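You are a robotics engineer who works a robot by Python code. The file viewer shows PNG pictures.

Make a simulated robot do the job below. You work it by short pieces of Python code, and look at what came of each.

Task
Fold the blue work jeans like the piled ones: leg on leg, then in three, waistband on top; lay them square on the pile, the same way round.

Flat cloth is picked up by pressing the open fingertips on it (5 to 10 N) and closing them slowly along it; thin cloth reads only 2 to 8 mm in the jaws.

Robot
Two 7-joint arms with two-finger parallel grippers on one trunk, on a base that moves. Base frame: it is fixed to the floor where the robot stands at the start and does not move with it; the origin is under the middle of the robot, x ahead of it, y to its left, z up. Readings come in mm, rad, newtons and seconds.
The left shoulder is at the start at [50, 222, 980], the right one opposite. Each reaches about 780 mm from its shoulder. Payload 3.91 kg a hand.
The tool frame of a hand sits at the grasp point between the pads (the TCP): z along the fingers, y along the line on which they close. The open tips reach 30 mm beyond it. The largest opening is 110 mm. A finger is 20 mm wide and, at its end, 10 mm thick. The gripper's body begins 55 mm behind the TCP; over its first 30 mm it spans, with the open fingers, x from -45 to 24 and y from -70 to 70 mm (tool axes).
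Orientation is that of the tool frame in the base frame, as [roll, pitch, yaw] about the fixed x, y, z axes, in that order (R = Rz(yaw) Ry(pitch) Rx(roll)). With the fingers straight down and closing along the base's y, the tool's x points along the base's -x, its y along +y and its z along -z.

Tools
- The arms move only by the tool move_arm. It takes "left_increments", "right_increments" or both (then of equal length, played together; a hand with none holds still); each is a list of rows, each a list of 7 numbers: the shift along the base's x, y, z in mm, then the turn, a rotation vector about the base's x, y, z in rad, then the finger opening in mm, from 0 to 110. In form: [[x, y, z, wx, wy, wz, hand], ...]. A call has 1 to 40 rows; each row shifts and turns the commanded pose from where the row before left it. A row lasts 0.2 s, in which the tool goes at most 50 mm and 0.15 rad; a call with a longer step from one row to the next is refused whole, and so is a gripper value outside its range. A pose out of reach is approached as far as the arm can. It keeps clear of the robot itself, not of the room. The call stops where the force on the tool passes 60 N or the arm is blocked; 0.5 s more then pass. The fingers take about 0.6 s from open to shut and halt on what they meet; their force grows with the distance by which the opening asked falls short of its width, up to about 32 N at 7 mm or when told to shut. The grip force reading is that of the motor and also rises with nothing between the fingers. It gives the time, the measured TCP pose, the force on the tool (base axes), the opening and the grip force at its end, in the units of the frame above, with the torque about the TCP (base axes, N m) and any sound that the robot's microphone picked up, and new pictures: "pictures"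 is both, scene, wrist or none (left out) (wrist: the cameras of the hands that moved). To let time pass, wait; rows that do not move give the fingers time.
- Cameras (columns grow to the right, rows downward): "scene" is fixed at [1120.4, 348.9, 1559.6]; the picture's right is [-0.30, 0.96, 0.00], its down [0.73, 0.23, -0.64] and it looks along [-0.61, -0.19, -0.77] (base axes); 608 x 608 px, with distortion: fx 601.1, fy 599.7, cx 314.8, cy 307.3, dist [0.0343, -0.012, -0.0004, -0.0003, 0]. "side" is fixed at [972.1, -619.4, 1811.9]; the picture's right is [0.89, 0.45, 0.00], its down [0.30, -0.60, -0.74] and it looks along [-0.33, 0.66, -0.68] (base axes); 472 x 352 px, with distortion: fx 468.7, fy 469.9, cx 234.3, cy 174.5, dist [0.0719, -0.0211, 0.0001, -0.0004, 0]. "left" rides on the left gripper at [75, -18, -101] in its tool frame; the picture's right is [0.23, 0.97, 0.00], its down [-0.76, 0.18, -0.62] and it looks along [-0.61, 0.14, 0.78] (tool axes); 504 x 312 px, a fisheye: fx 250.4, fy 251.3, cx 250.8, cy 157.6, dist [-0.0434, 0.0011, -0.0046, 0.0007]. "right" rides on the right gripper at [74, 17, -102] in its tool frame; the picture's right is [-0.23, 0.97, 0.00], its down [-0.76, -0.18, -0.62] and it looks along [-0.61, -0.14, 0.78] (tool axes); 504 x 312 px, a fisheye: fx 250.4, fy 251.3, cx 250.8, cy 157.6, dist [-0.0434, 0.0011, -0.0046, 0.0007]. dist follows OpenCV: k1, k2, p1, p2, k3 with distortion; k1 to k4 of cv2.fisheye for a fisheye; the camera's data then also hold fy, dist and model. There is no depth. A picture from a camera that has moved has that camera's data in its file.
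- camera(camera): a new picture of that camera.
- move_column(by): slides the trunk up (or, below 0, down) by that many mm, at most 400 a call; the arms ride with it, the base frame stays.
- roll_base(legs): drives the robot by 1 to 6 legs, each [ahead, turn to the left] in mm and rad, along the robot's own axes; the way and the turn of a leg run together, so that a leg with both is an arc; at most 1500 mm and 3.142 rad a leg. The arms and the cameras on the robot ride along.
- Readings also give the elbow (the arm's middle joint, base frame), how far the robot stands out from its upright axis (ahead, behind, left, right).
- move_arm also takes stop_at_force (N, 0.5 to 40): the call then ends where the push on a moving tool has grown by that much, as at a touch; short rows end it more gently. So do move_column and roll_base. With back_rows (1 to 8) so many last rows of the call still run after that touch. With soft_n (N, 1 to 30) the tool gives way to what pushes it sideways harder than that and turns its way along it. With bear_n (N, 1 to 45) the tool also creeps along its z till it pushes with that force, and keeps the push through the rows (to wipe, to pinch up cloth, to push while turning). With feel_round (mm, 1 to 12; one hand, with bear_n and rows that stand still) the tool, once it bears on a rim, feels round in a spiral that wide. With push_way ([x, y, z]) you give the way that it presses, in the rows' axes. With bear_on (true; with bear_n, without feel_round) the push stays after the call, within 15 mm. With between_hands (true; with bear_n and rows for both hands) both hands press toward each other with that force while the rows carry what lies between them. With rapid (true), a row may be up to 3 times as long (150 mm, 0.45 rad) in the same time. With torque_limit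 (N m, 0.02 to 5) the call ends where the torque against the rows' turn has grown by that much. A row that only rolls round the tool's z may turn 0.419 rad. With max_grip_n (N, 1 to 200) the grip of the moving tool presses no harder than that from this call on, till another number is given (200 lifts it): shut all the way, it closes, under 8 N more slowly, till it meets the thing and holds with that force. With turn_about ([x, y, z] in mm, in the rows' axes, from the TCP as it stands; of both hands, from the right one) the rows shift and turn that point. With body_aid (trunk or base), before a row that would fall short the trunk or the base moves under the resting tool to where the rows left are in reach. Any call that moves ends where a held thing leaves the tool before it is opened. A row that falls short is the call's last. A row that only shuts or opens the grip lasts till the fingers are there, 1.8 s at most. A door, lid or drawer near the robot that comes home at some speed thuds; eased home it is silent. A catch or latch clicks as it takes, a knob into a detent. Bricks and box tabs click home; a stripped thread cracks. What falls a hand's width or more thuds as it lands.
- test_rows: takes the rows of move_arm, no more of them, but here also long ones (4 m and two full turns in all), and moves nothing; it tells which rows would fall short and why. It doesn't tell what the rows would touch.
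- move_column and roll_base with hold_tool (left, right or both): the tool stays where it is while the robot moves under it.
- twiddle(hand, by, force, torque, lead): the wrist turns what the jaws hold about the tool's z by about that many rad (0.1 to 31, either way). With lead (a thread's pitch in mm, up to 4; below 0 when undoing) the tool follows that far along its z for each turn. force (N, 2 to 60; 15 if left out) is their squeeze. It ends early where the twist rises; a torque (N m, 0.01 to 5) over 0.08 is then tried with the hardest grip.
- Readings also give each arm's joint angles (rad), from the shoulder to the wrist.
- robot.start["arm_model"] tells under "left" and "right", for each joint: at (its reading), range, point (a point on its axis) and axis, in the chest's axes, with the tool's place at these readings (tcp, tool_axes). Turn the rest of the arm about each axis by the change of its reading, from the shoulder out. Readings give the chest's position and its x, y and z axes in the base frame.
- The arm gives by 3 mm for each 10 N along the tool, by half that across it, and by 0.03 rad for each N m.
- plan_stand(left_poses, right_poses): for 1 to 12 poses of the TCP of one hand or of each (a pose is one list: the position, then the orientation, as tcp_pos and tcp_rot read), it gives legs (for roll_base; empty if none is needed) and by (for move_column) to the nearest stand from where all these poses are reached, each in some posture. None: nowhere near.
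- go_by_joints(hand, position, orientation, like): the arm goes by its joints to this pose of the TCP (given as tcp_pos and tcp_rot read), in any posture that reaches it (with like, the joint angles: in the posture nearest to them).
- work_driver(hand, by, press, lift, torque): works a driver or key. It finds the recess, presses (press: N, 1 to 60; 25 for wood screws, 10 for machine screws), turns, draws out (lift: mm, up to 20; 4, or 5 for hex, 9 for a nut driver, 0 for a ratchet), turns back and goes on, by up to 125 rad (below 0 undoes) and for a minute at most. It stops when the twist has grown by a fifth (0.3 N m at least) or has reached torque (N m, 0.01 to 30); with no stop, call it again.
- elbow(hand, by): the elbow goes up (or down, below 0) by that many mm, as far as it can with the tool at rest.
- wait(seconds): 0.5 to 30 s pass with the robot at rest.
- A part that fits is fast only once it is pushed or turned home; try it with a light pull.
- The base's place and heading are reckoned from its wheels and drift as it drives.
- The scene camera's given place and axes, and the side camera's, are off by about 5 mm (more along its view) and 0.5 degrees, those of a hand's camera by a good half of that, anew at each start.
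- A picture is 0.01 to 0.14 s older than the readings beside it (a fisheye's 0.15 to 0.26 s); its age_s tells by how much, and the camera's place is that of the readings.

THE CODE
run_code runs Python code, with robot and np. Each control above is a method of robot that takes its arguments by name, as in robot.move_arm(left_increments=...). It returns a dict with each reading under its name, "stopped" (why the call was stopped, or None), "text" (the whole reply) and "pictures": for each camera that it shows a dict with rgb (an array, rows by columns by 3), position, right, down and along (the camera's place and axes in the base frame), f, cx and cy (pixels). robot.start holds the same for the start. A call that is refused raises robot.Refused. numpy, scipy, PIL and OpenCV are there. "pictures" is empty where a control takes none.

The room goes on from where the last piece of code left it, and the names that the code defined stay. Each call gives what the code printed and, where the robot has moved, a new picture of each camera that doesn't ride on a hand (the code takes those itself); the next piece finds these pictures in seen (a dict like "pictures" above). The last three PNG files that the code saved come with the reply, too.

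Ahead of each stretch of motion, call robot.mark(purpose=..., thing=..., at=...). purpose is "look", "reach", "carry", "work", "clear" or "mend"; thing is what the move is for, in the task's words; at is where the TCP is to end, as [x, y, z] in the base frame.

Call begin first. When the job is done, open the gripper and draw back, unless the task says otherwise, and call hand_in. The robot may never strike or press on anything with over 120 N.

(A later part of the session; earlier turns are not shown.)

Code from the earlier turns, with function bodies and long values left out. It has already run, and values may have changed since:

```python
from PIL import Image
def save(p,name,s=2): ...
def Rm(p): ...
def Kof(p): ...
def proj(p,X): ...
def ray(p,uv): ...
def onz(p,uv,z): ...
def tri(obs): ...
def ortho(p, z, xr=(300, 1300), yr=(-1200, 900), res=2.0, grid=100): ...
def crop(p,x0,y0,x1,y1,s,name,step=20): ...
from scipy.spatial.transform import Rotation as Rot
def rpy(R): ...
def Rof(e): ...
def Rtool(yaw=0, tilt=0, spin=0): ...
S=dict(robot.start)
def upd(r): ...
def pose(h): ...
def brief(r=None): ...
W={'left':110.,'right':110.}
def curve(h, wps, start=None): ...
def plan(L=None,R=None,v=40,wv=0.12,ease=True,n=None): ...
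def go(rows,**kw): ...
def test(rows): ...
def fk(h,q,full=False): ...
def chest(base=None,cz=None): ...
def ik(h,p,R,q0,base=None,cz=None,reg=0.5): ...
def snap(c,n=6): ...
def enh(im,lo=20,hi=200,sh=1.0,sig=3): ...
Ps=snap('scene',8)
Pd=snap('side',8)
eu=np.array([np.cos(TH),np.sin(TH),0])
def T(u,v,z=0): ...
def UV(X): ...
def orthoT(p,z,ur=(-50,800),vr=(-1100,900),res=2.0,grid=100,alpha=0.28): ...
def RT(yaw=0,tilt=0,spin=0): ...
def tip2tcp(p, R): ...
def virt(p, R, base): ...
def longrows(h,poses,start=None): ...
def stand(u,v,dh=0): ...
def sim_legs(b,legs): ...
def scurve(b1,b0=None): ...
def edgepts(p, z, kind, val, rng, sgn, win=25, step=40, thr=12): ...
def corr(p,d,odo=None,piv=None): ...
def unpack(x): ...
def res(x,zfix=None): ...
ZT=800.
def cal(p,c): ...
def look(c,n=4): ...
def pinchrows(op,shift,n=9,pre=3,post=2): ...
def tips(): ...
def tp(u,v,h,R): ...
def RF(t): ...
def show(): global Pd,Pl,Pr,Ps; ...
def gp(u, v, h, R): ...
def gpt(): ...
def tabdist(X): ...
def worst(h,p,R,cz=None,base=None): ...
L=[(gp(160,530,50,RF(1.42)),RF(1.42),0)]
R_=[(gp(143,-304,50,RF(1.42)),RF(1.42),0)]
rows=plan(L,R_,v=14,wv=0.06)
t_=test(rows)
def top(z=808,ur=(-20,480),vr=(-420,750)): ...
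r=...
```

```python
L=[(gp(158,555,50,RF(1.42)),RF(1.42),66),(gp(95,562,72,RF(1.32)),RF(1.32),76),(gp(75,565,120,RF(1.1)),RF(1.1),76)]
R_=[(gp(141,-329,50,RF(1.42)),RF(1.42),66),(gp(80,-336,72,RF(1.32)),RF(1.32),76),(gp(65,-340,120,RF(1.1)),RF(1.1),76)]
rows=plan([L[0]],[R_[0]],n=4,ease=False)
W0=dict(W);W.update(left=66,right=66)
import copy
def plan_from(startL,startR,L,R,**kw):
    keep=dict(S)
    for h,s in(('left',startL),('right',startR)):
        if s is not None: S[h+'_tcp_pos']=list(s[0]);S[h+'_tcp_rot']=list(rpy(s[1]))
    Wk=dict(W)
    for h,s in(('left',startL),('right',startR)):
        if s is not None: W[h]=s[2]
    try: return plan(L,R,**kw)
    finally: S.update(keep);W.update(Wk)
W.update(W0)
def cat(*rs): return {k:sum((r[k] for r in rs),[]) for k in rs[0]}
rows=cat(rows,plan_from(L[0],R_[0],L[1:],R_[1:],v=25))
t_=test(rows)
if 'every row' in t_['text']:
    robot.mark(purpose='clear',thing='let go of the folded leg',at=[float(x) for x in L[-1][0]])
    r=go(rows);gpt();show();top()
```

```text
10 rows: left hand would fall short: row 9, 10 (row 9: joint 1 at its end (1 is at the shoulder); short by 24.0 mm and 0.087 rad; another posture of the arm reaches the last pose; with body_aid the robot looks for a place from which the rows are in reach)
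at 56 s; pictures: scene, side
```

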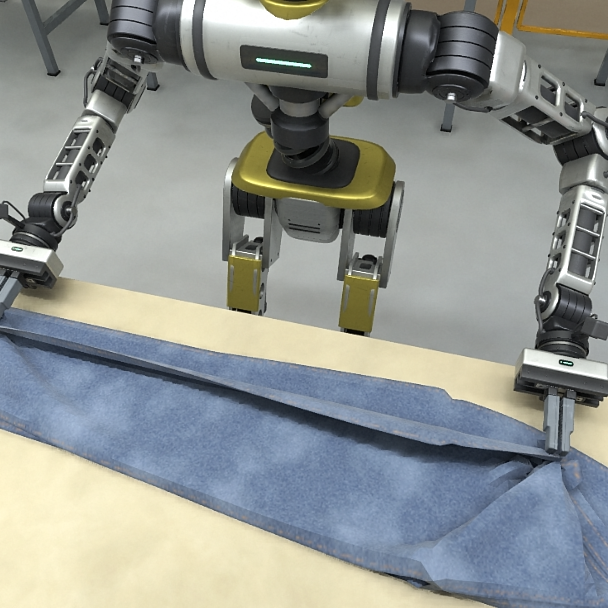

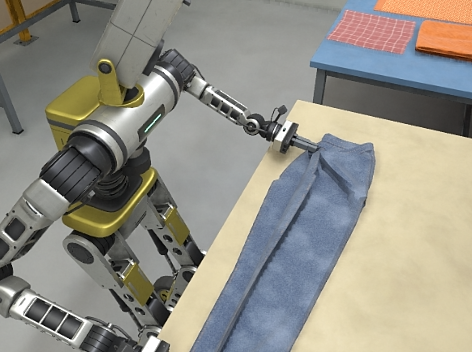

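```python
print(S['left_joint angles'],S['right_joint angles'])
L=[(gp(158,555,50,RF(1.42)),RF(1.42),66),(gp(112,560,75,RF(1.36)),RF(1.36),76),(gp(125,565,140,RF(1.15)),RF(1.15),76)]
R_=[(gp(141,-329,50,RF(1.42)),RF(1.42),66),(gp(95,-334,75,RF(1.36)),RF(1.36),76),(gp(115,-340,140,RF(1.15)),RF(1.15),76)]
rows=cat(plan([L[0]],[R_[0]],n=4,ease=False),plan_from(L[0],R_[0],L[1:],R_[1:],v=25))
t_=test(rows)
if 'every row' in t_['text']:
    robot.mark(purpose='clear',thing='let go of the folded leg',at=[float(x) for x in L[-1][0]])
    r=go(rows);gpt();show();top();print(S['left_joint angles'],S['right_joint angles'])
```

```text
[-0.681, 0.84, 0.185, 1.852, -1.976, -0.218, -0.328] [-0.721, 0.564, 0.281, 1.986, -2.286, -0.077, -0.23]
11 rows: every row is in reach
t 58.4 stopped None base [296.2, 78.0, 0.069] chest [301.3, 77.9, 1160.3]
  left [630.2, 570.9, 948.8] [-3.133, -1.147, 0.049] F [0.1, 2.8, -0.4] w 75.4 g 0.0 elb [174.0, 505.0, 1013.0]
  right [668.3, -335.3, 949.6] [-3.135, -1.15, 0.047] F [-1.4, -1.9, -1.9] w 76.1 g 0.0 elb [207.0, -341.0, 1007.0]
left grip [124.2 566.3 139.8]
right grip [ 114.6 -340.7  140.6]
[-0.852, 0.749, 0.791, 2.147, -1.977, 0.515, -0.159] [-0.904, 0.639, 0.785, 2.3, -2.155, 0.532, -0.019]
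at 58 s; pictures: scene, side, w.png, d.png, o.png
```

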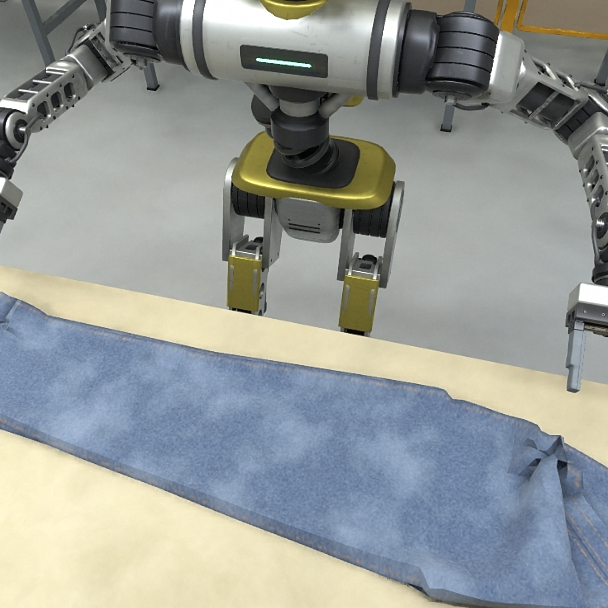

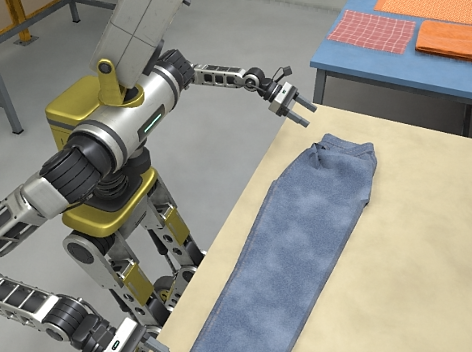

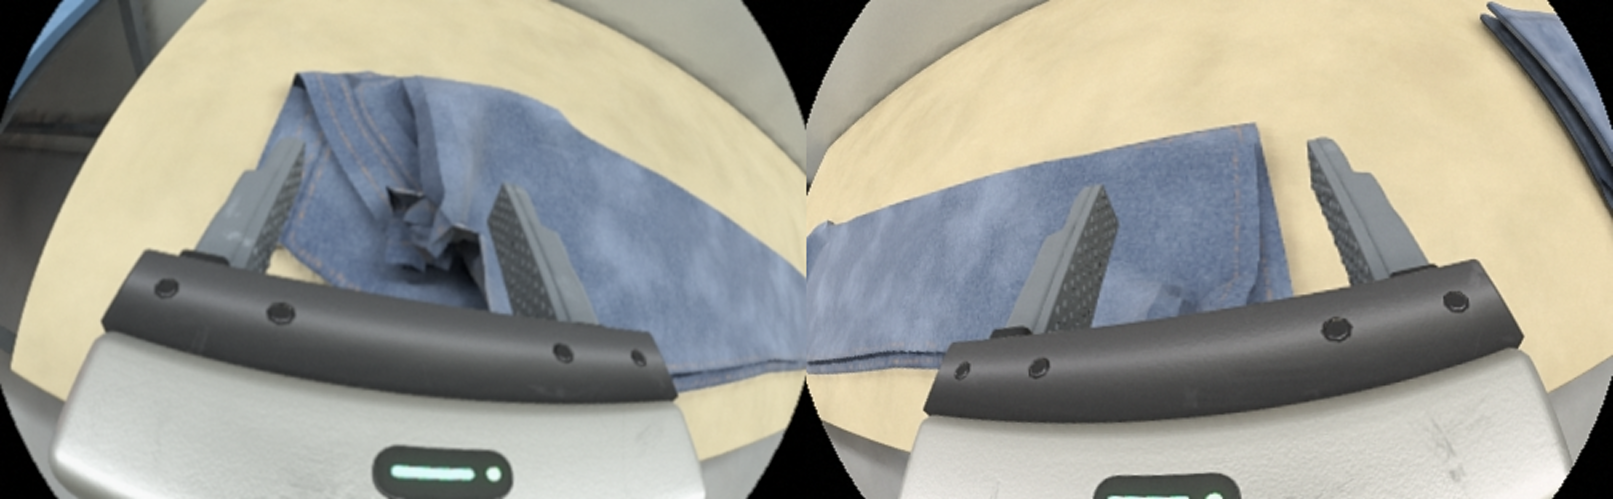

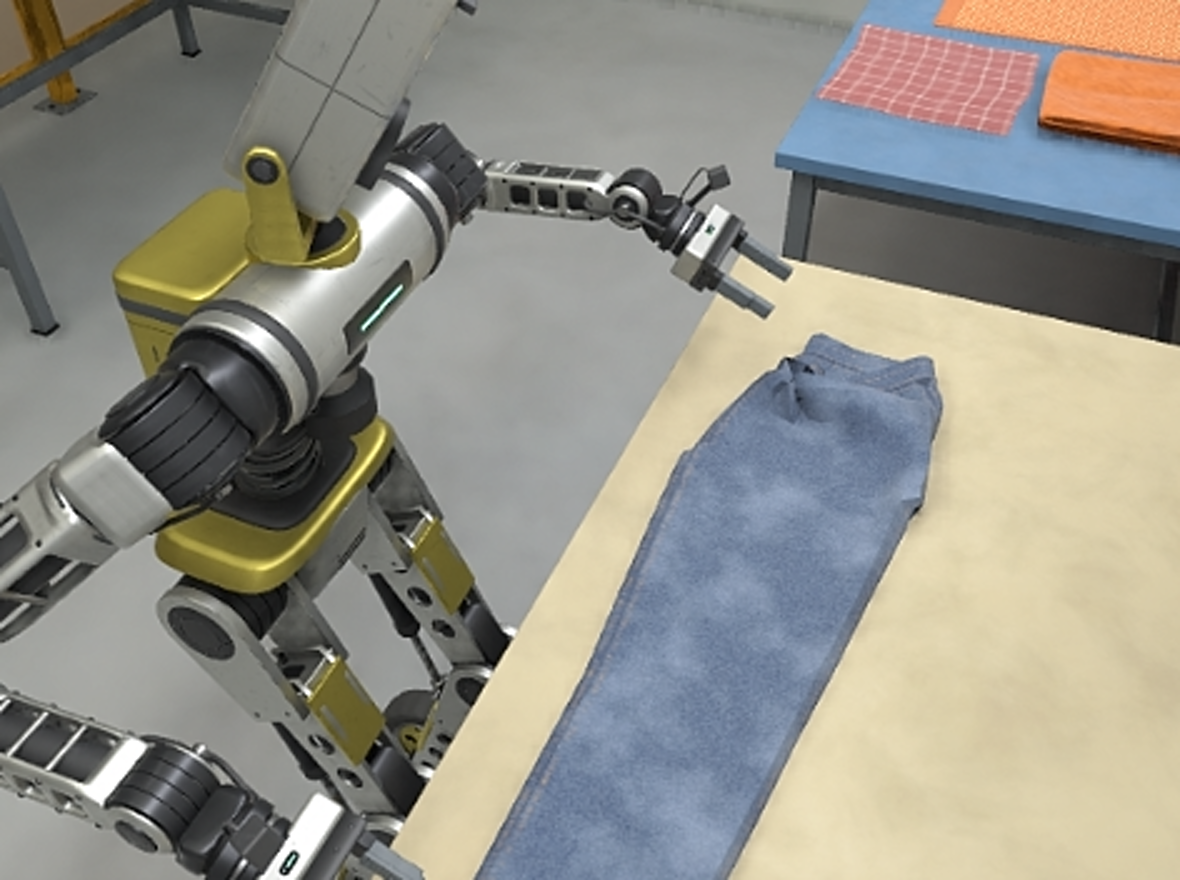

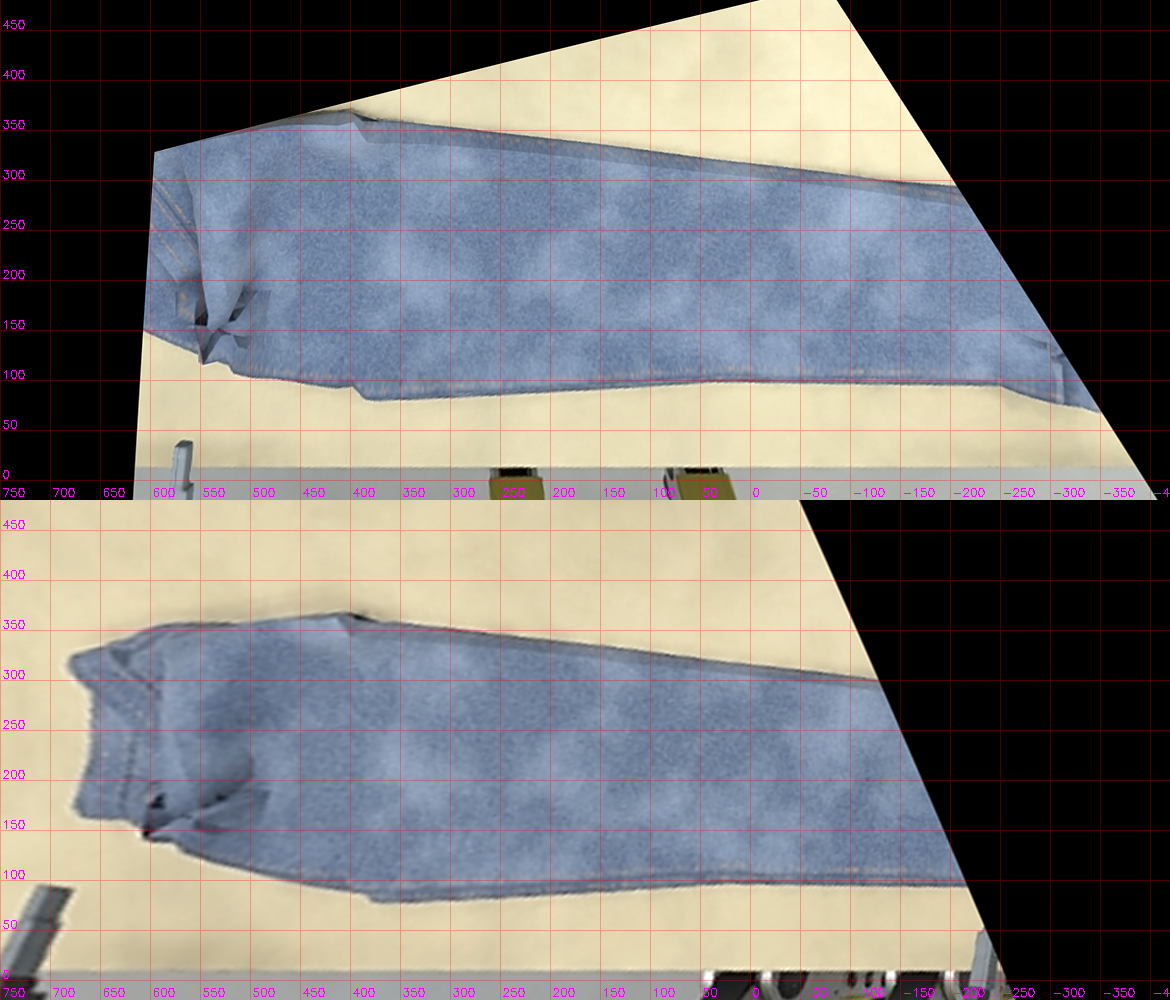

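```python
Pl=look('left',10);Ps=look('scene',8);Pd=look('side',10)
def ecrop(p,x0,y0,x1,y1,s,name,step=10,lo=10,hi=210):
    q=dict(p);q['rgb']=enh(p['rgb'],lo,hi,0.8,1.2);crop(q,x0,y0,x1,y1,s,name,step)
ecrop(Pl,150,30,340,200,6,'a.png')
ecrop(Ps,490,410,608,608,5,'b.png')
ecrop(Pd,290,120,390,210,10,'c.png')
```

```text
at 58 s; pictures: a.png, b.png, c.png
```

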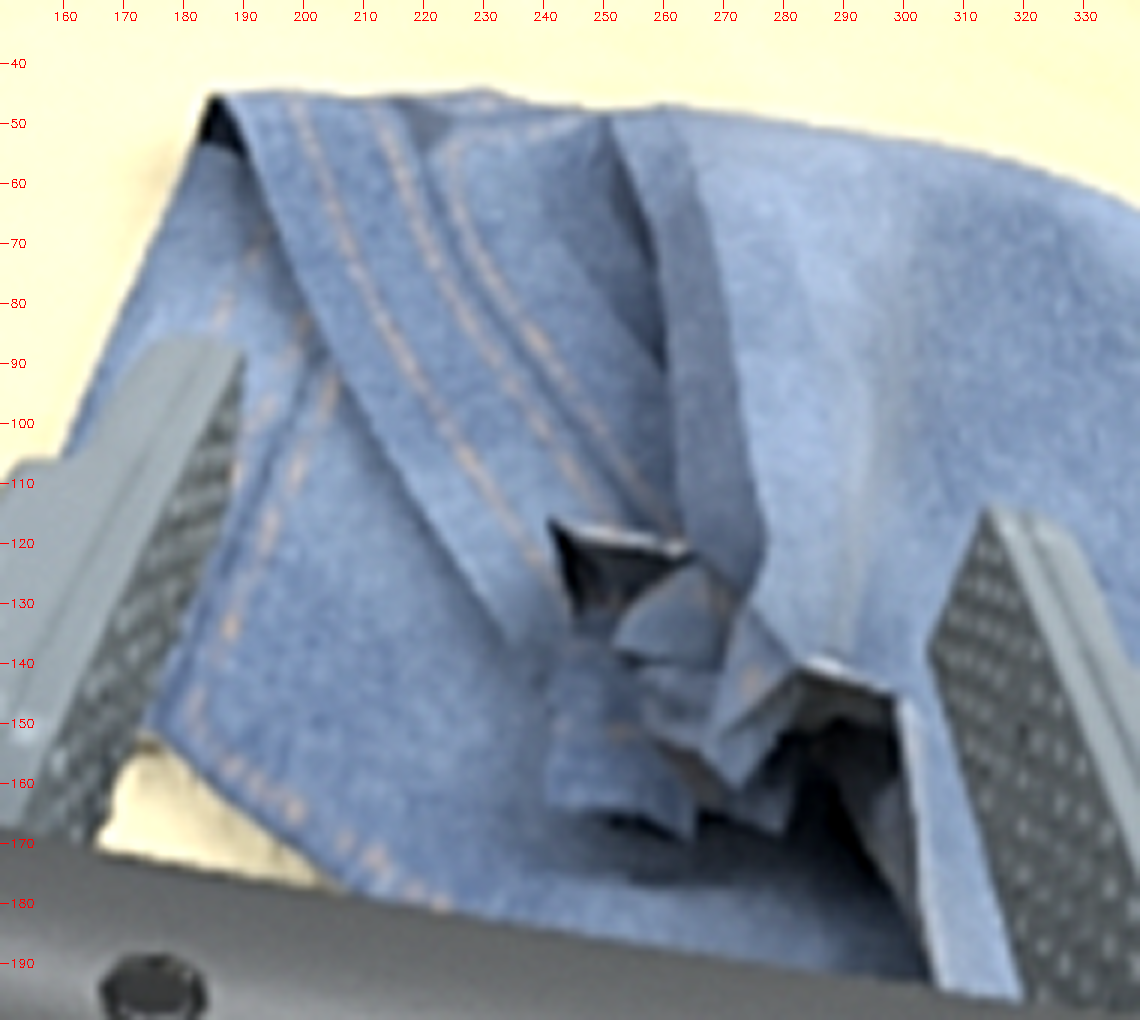

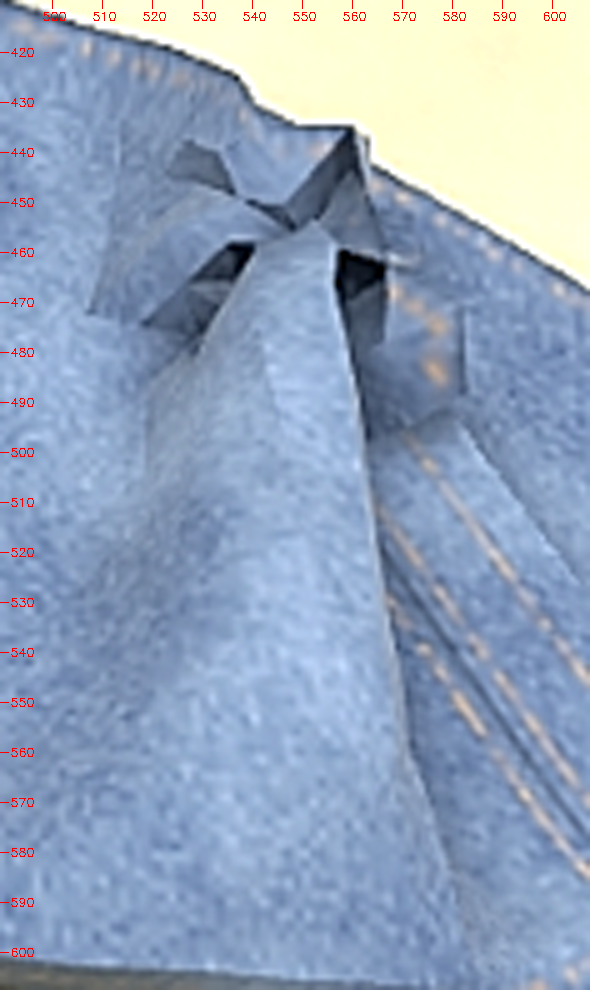

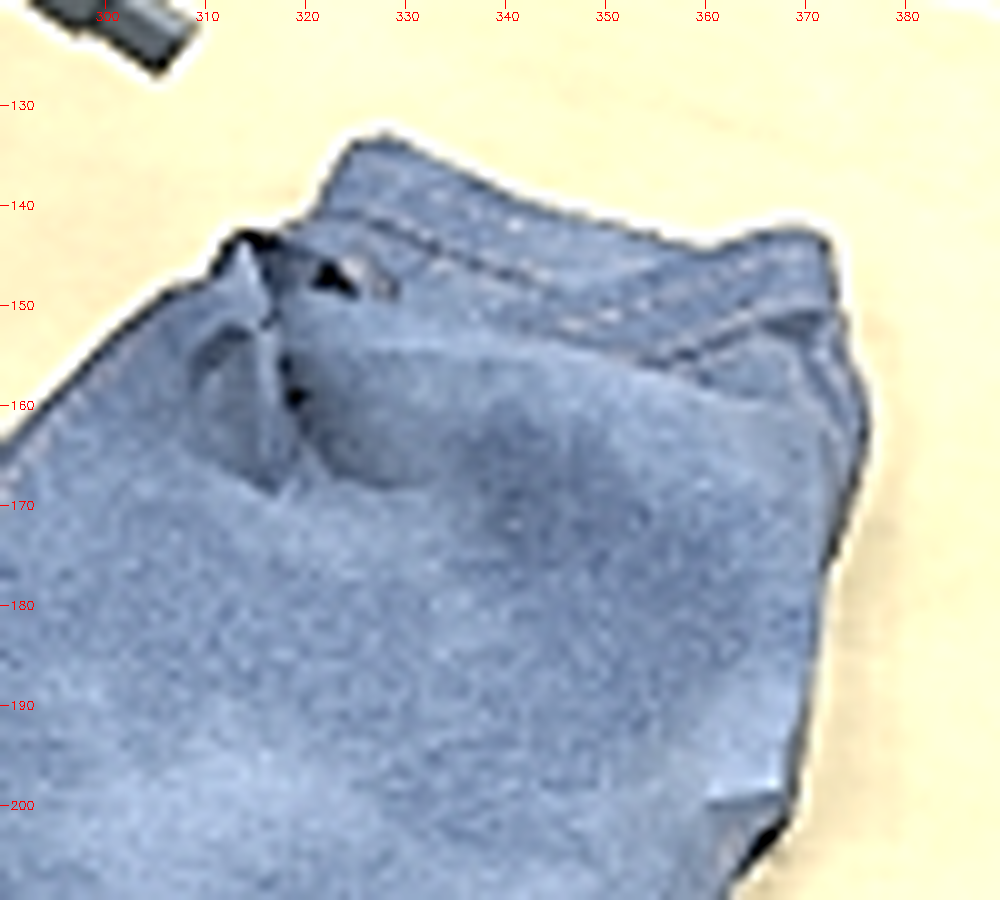

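```python
def tr(*obs):
    X,e=tri(list(obs));return np.round(UV(X)-[0,0,ZT],1),np.round(e,1)
print('A kink',tr((Pl,(235,137)),(Ps,(582,495))))
print('B corner',tr((Pl,(241,164)),(Ps,(582,472))))
print('C peak',tr((Pl,(241,116)),(Ps,(573,462))))
print('D tip',tr((Pl,(272,160)),(Ps,(560,435))),tr((Pd,(313,143)),(Ps,(560,435))))
print('E pleat top',tr((Pl,(277,122)),(Ps,(556,460))))
print('axis end',tr((Pl,(186,46)),(Pd,(369,142))))
print('lower seam corner',tr((Pl,(175,151)),(Pd,(321,141))))
print('lower corner',UV(onz(Pd,(326,134),812)))
for z in (806,815,825): print(z,UV(onz(Pl,[(235,137),(241,164),(265,168),(207,95),(220,117)],z)).round().tolist())
Image.fromarray(np.hstack([enh(orthoT(Pl,812,(80,400),(420,720),0.5,20,0.15),10,210,0.5,4),enh(orthoT(Ps,812,(80,400),(420,720),0.5,20,0.15),10,210,0.5,4)])).save('o.png')
```

```text
A kink (array([195.5, 568.6,   6.5]), array([5.5, 5.5]))
B corner (array([162.7, 563. ,  10.9]), array([11.3, 11.3]))
C peak (array([183.7, 556.3,  57.3]), array([8.8, 8.8]))
D tip (array([146. , 531.2,  56.6]), array([1.6, 1.6])) (array([154.8, 528.7,  68.3]), array([0.6, 0.6]))
E pleat top (array([186.4, 527.1,  60.4]), array([1., 1.]))
axis end (array([314.1, 655.4,  28.7]), array([0.5, 0.5]))
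lower seam corner (array([161.7, 628.6,   4.4]), array([0.1, 0.1]))
lower corner [[168.6339 663.0049 812.    ]]
806 [[194.0, 564.0, 806.0], [160.0, 552.0, 806.0], [161.0, 524.0, 806.0], [249.0, 609.0, 806.0], [218.0, 586.0, 806.0]]
815 [[188.0, 564.0, 815.0], [156.0, 553.0, 815.0], [156.0, 526.0, 815.0], [241.0, 608.0, 815.0], [211.0, 586.0, 815.0]]
825 [[182.0, 565.0, 825.0], [151.0, 554.0, 825.0], [151.0, 529.0, 825.0], [233.0, 606.0, 825.0], [204.0, 585.0, 825.0]]
at 58 s; pictures: o.png
```

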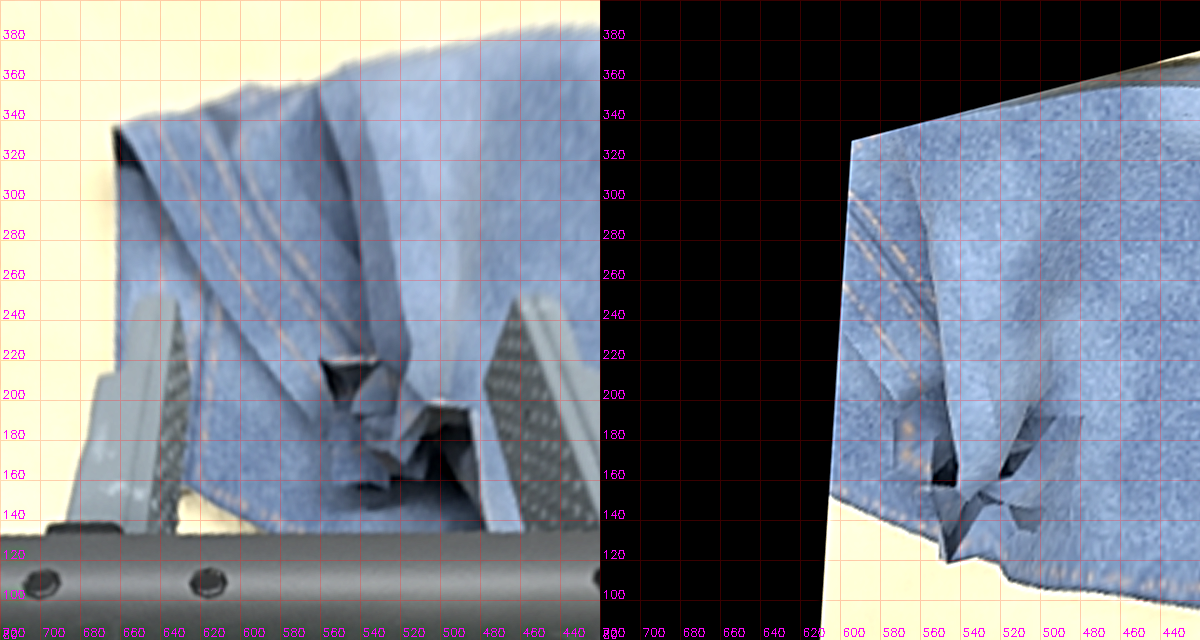

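```python
b0=np.array(S['robot x, y, heading']);print(UV([b0[0],b0[1],0]))
def RV(a=0,spin=np.pi,tilt=0):
    # a>0: fingers point toward +v
    return Rot.from_rotvec(eu*a).as_matrix()@RT(0,tilt,spin)
print(RV(0.3)[:,2])
def vtest(h,seq,b):
    return robot.test_rows(**{h+'_increments':longrows(h,[virt(p,R,b) for p,R in seq])})['text'][:330]
for d,a in [(105,0.28),(105,0.36)]:
    b=sim_legs(b0,[[d,a]]);b[:2]+=np.array(S['chest position'][:2])*0
    print(d,a,UV([b[0],b[1],0]))
    sl=[(T(200,600,940),RV(0,tilt=0.3)),(T(213,568,836),RV()),(T(215,652,836),RV()),(T(200,640,950),RV())]
    print(vtest('left',sl,b))
    for e in (0,-0.3,-0.5):
        sr=[(T(190,-330,940),RV(0,tilt=0.2)),(T(185,-335,833),RV()),(T(190,-200,1000),RV()),(T(200,0,1080),RV(e/2)),(T(210,170,980),RV(e)),(T(215,300,850),RV(e))]
        print(e,vtest('right',sr,b))
Pr=look('right',8)
Image.fromarray(enh(orthoT(Pr,806,(40,340),(-460,-160),0.4,20,0.15),10,210,0.5,4)).save('o.png')
```

```text
[-255.3306   91.5768    0.    ]
[-0.0156  0.2951 -0.9553]
105 0.28 [-151.9491  107.8683    0.    ]
every row is in reach
0 right hand would fall short: row 5, 6 (row 5: joint 1, 2 at its end (1 is at the shoulder); short by 58.0 mm and 0.0 rad; another posture of the arm reaches the last pose; with body_aid the robot looks for a place from which the rows are in reach)
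-0.3 right hand would fall short: row 5, 6 (row 5: joint 1, 2 at its end (1 is at the shoulder); short by 103.0 mm and 0.07 rad; another posture of the arm reaches the last pose; with body_aid the robot looks for a place from which the rows are in reach)
-0.5 right hand would fall short: row 5, 6 (row 5: joint 1, 2 at its end (1 is at the shoulder); short by 127.0 mm and 0.157 rad; another posture of the arm reaches the last pose; with body_aid the robot looks for a place from which the rows are in reach)
105 0.36 [-152.9024  111.9458    0.    ]
every row is in reach
0 right hand would fall short: row 5, 6 (row 5: joint 1, 2 at its end (1 is at the shoulder); short by 24.0 mm and 0.0 rad; another posture of the arm reaches the last pose; with body_aid the robot looks for a place from which the rows are in reach)
-0.3 right hand would fall short: row 5, 6 (row 5: joint 1, 2 at its end (1 is at the shoulder); short by 72.0 mm and 0.052 rad; another posture of the arm reaches the last pose; with body_aid the robot looks for a place from which the rows are in reach)
-0.5 right hand would fall short: row 5, 6 (row 5: joint 1, 2 at its end (1 is at the shoulder); short by 99.0 mm and 0.14 rad; another posture of the arm reaches the last pose; with body_aid the robot looks for a place from which the rows are in reach)
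at 58 s; pictures: scene, side, o.png
```

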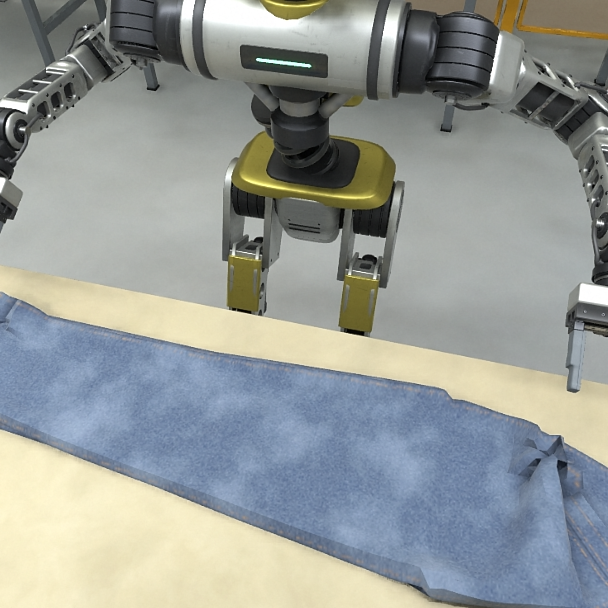

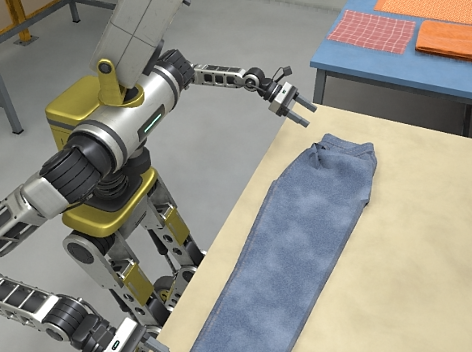

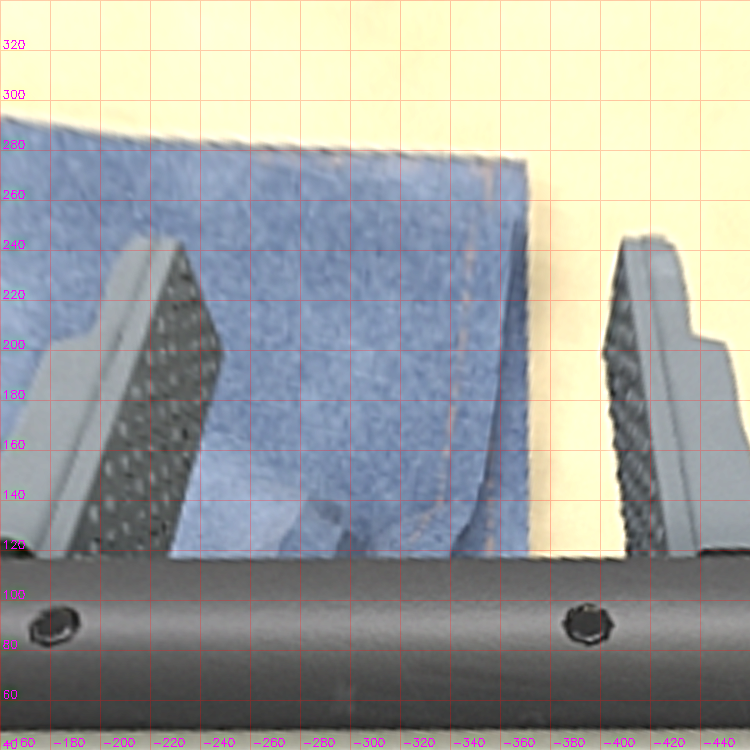

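```python
def rowsplus(rows,h,endpose,probe):
    k=h+'_increments';return {k:rows[k]+longrows(h,probe,endpose)}
cands={}
for name,Lw in {'direct':[(T(190,590,935),RV(0,tilt=0.45),20),(T(213,570,880),RV(),0)],
                'fwd':[(T(200,580,960),RV(0,tilt=0.95),40),(T(215,580,930),RV(0,tilt=0.4),10),(T(213,570,880),RV(),0)]}.items():
    rows=plan(L=Lw);cands['L'+name]=rows
    print(name,robot.test_rows(**rowsplus(rows,'left',Lw[-1][:2],[(T(213,570,835),RV()),(T(215,652,835),RV()),(T(230,400,1000),RV()),(T(230,200,900),RV())]))['text'][:300])
for name,Rw in {'direct':[(T(170,-335,935),RV(0,tilt=0.45),70),(T(185,-328,880),RV(),66)],
                'fwd':[(T(185,-325,960),RV(0,tilt=0.95),70),(T(195,-325,930),RV(0,tilt=0.4),66),(T(185,-328,880),RV(),66)]}.items():
    rows=plan(R=Rw);cands['R'+name]=rows
    print(name,robot.test_rows(**rowsplus(rows,'right',Rw[-1][:2],[(T(185,-328,835),RV()),(T(200,-150,1000),RV()),(T(200,20,1000),RV())]))['text'][:300])
```

```text
direct left hand would fall short: row 12, 13, 14, 15 (row 12: joint 1 at its end (1 is at the shoulder); short by 12.0 mm and 0.0 rad; another posture of the arm reaches the last pose; with body_aid the robot looks for a place from which the rows are in reach)
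fwd left hand would fall short: row 13, 14, 15, 16 (row 13: joint 1 at its end (1 is at the shoulder); short by 12.0 mm and 0.0 rad; another posture of the arm reaches the last pose; with body_aid the robot looks for a place from which the rows are in reach)
direct right hand would fall short: row 14 (row 14: joint 1, 2 at its end (1 is at the shoulder); short by 60.0 mm and 0.0 rad; another posture of the arm reaches the last pose; with body_aid the robot looks for a place from which the rows are in reach)
fwd every row is in reach
at 58 s; pictures: scene, side
```

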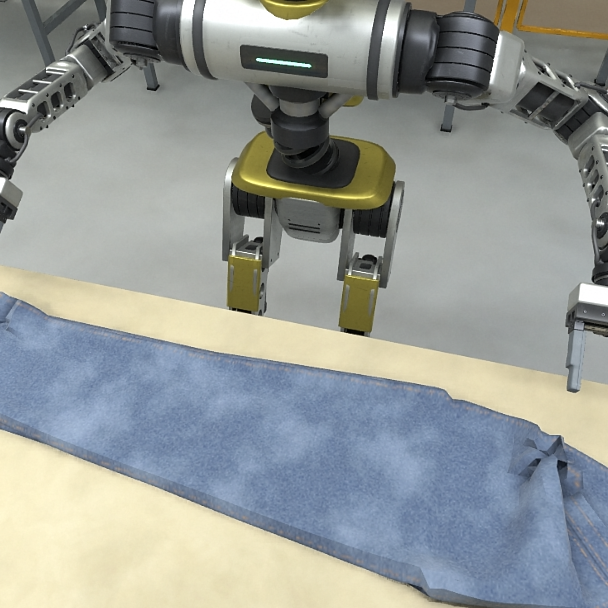

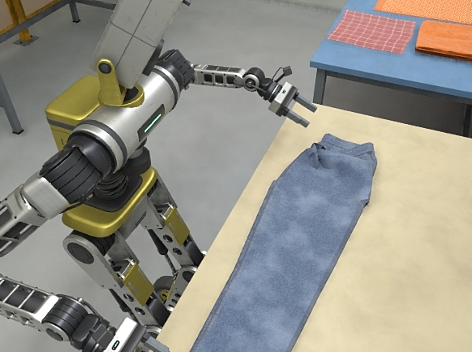

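```python
probeL=[(T(213,570,835),RV()),(T(215,652,835),RV()),(T(230,400,1000),RV()),(T(230,200,900),RV())]
for name,Lw in {'a':[(T(240,560,965),RV(0,tilt=1.1),40),(T(245,560,935),RV(0,tilt=0.5),10),(T(213,570,880),RV(),0)],
                'b':[(T(280,540,965),RV(0,tilt=1.1),40),(T(270,550,935),RV(0,tilt=0.5),10),(T(213,570,880),RV(),0)],
                'c':[(T(230,520,965),RV(0,tilt=1.1),40),(T(235,540,935),RV(0,tilt=0.5),10),(T(213,570,880),RV(),0)]}.items():
    rows=plan(L=Lw);cands['L'+name]=rows
    print(name,len(rows['left_increments']),robot.test_rows(**rowsplus(rows,'left',Lw[-1][:2],probeL))['text'][:300])
for sd in ([1.3,0.9,-1.2,1.0,-1.3,1.0,0],[1.7,0.9,-1.7,1.0,-1.0,1.3,0]):
    q=np.array(sd)
    for p,R in [(T(213,570,900),RV())]+probeL:
        q,e1,e2=ik('left',p,R,q,base=[S['chest position'][0],S['chest position'][1],0.069]);print(np.round(q,2),round(e1,1))
```

```text
a 15 every row is in reach
b 17 every row is in reach
c 15 every row is in reach
[ 1.31  1.15 -1.43  1.28 -1.64  1.45  0.11] 0.0
[ 1.19  1.1  -1.47  1.19 -1.64  1.29  0.08] 0.0
[ 1.2   1.03 -1.43  0.8  -1.58  1.31 -0.26] 0.0
[ 1.51  0.94 -1.39  1.57 -1.61  1.7   0.6 ] 0.0
[ 1.35  0.47 -1.48  1.51 -1.77  1.54  1.02] 0.0
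[ 1.65  1.14 -1.94  1.28 -1.45  1.3   0.1 ] 0.0
[ 1.5   1.08 -1.96  1.19 -1.42  1.14  0.07] 0.0
[ 1.42  1.02 -1.9   0.8  -1.3   1.19 -0.27] 0.0
[ 1.84  0.93 -1.85  1.57 -1.41  1.51  0.59] 0.0
[ 1.61  0.44 -1.86  1.51 -1.51  1.3   1.04] 0.0
at 58 s; pictures: scene, side
```

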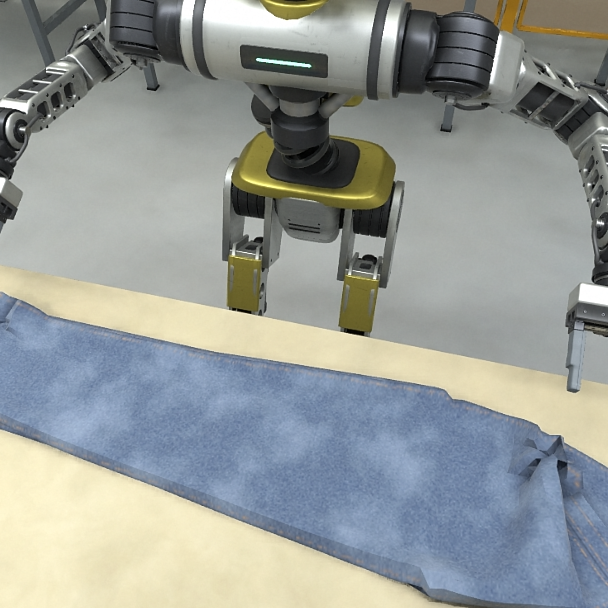

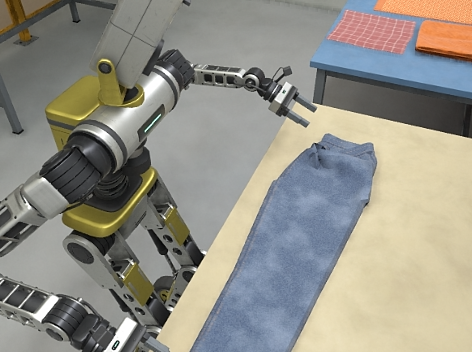

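```python
Lw=[(T(240,560,970),RV(0,tilt=1.1),40),(T(245,565,945),RV(0,tilt=0.5),0),(T(216,574,900),RV(),0)]
Rw=[(T(205,-325,965),RV(0,tilt=1.05),74),(T(205,-325,935),RV(0,tilt=0.45),74),(T(186,-324,885),RV(),74)]
rows=plan(Lw,Rw)
t1=robot.test_rows(**rowsplus(rows,'left',Lw[-1][:2],probeL))['text'];t2=robot.test_rows(**rowsplus(rows,'right',Rw[-1][:2],[(T(185,-328,835),RV()),(T(200,-150,1000),RV()),(T(200,20,1000),RV())]))['text'];print(t1,t2)
if 'every row' in t1 and 'every row' in t2:
    robot.mark(purpose='reach',thing='upper waistband (left hand) and both hems (right hand)',at=[float(x) for x in T(213,570,836)])
    go(rows);print(S['left_joint angles'],S['right_joint angles']);show()
    Image.fromarray(np.hstack([enh(orthoT(Pl,808,(80,380),(440,740),0.5,20,0.15),10,210,0.5,4),enh(orthoT(Pr,806,(40,340),(-460,-160),0.5,20,0.15),10,210,0.5,4)])).save('o.png')
```

```text
every row is in reach every row is in reach
t 61.9 stopped None base [296.2, 78.0, 0.069] chest [301.3, 77.9, 1160.2]
  left [742.4, 584.2, 900.3] [-3.138, -0.002, 0.049] F [0.5, 0.1, 1.2] w 0.0 g 24.5 elb [458.0, 551.0, 1049.0]
  right [758.4, -313.2, 885.1] [3.142, 0.002, 0.052] F [-0.8, -1.6, 0.9] w 73.1 g 0.0 elb [482.0, -384.0, 1032.0]
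[0.798, 0.969, -0.541, 1.25, -2.079, 1.745, -0.003] [0.546, 1.03, -0.431, 1.597, -2.03, 1.752, 0.26]
at 62 s; pictures: scene, side, w.png, d.png, o.png
```

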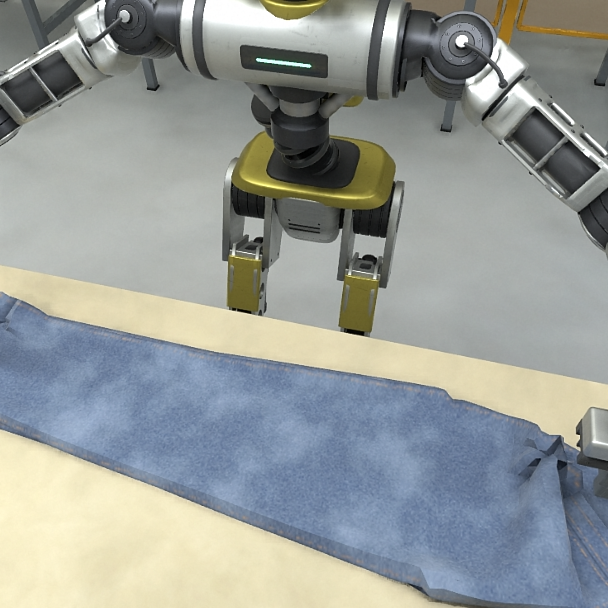

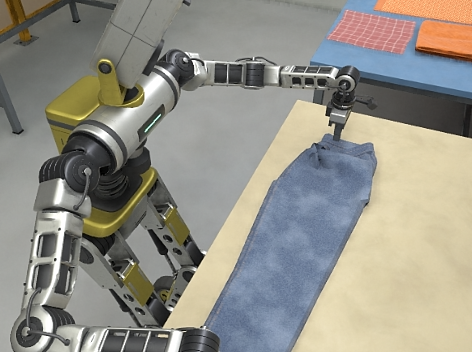

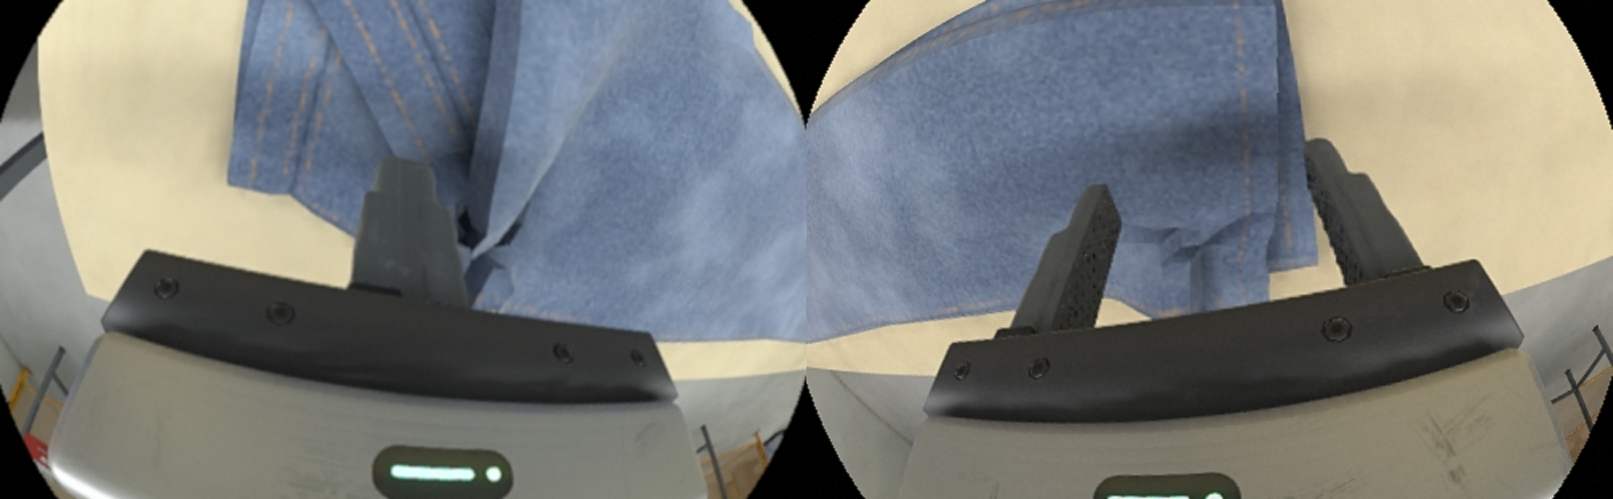

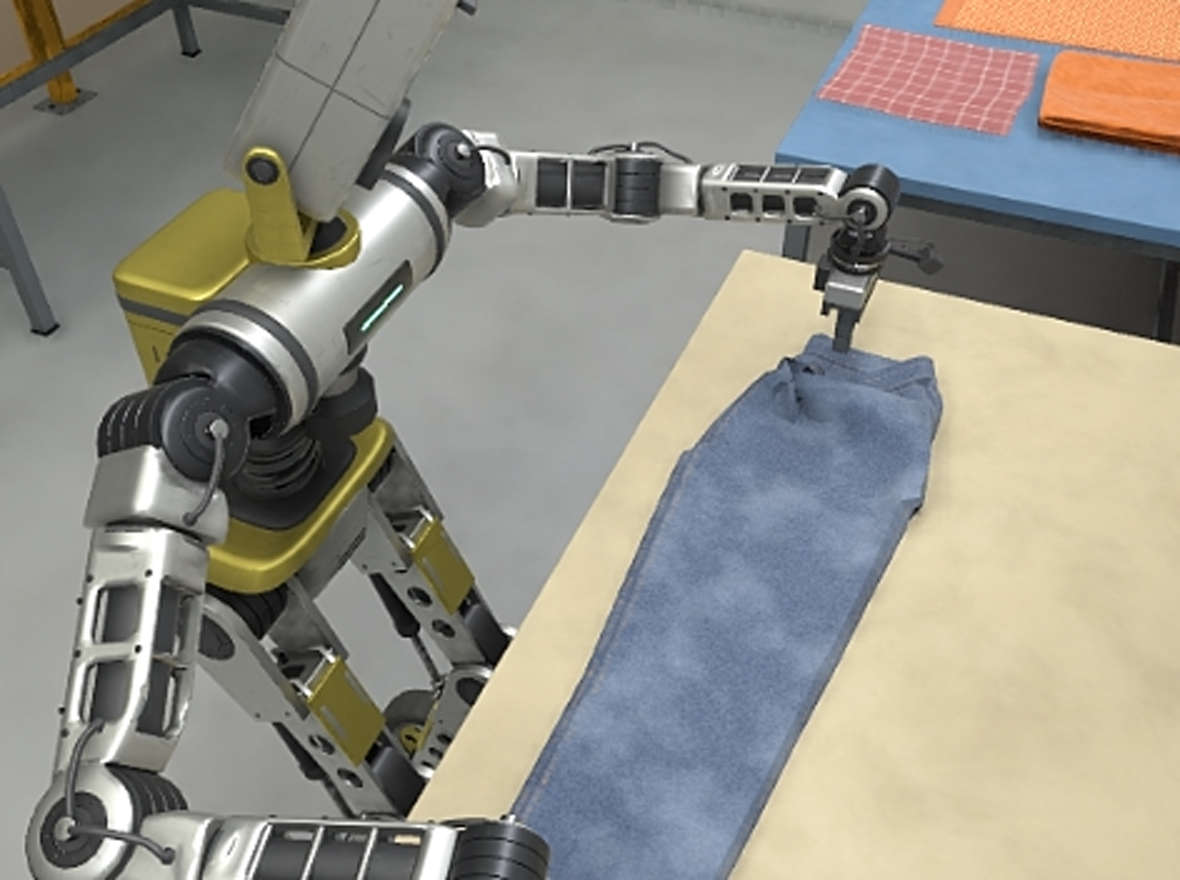

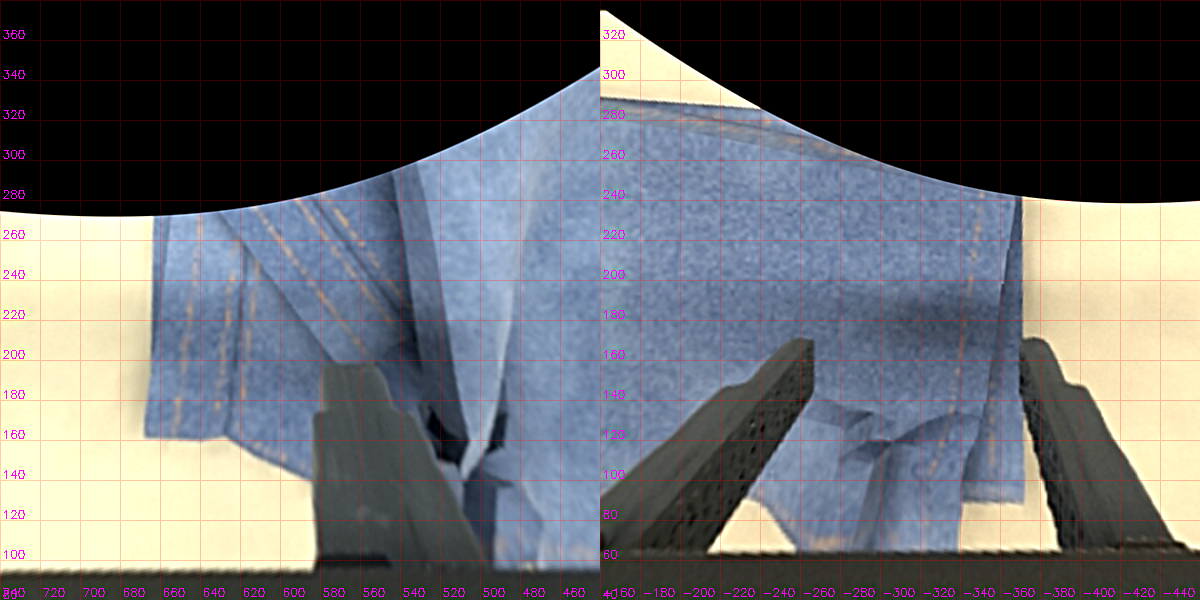

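```python
go(plan([(T(218,567,846),RV(),0)],[(T(186,-324.5,842),RV(),74)],v=22))
zl=[0,0,0,0,0,0,0.];zr=[0,0,0,0,0,0,74.]
r=go({'left_increments':[zl]*6,'right_increments':[zr]*6},bear_n=5.5);tips();show()
```

```text
t 63.1 stopped None base [296.2, 78.0, 0.069] chest [301.4, 77.9, 1160.2]
  left [743.8, 578.3, 844.8] [-3.14, 0.005, 0.058] F [0.4, 0.4, 1.6] w 0.0 g 24.3 elb [458.0, 542.0, 1031.0]
  right [759.0, -314.6, 840.8] [3.142, 0.002, 0.052] F [-0.8, -0.6, 1.4] w 73.1 g 0.0 elb [478.0, -379.0, 1020.0]
t 64.8 stopped None base [296.2, 78.0, 0.069] chest [301.1, 78.0, 1160.2]
  left [743.7, 577.9, 839.4] [3.142, 0.004, 0.058] F [1.2, -0.6, 1.0] w 0.0 g 24.6 elb [458.0, 541.0, 1029.0]
  right [759.4, -315.1, 836.0] [-3.14, 0.0, 0.052] F [-1.9, -0.9, 4.2] w 73.1 g 0.0 elb [478.0, -378.0, 1017.9]
left tip [217.8 567.2 809.4] tcp [217.9 567.2 839.4]
right tip [ 186.5 -325.3  806. ] tcp [ 186.5 -325.4  836. ]
at 65 s; pictures: scene, side, w.png, d.png
```

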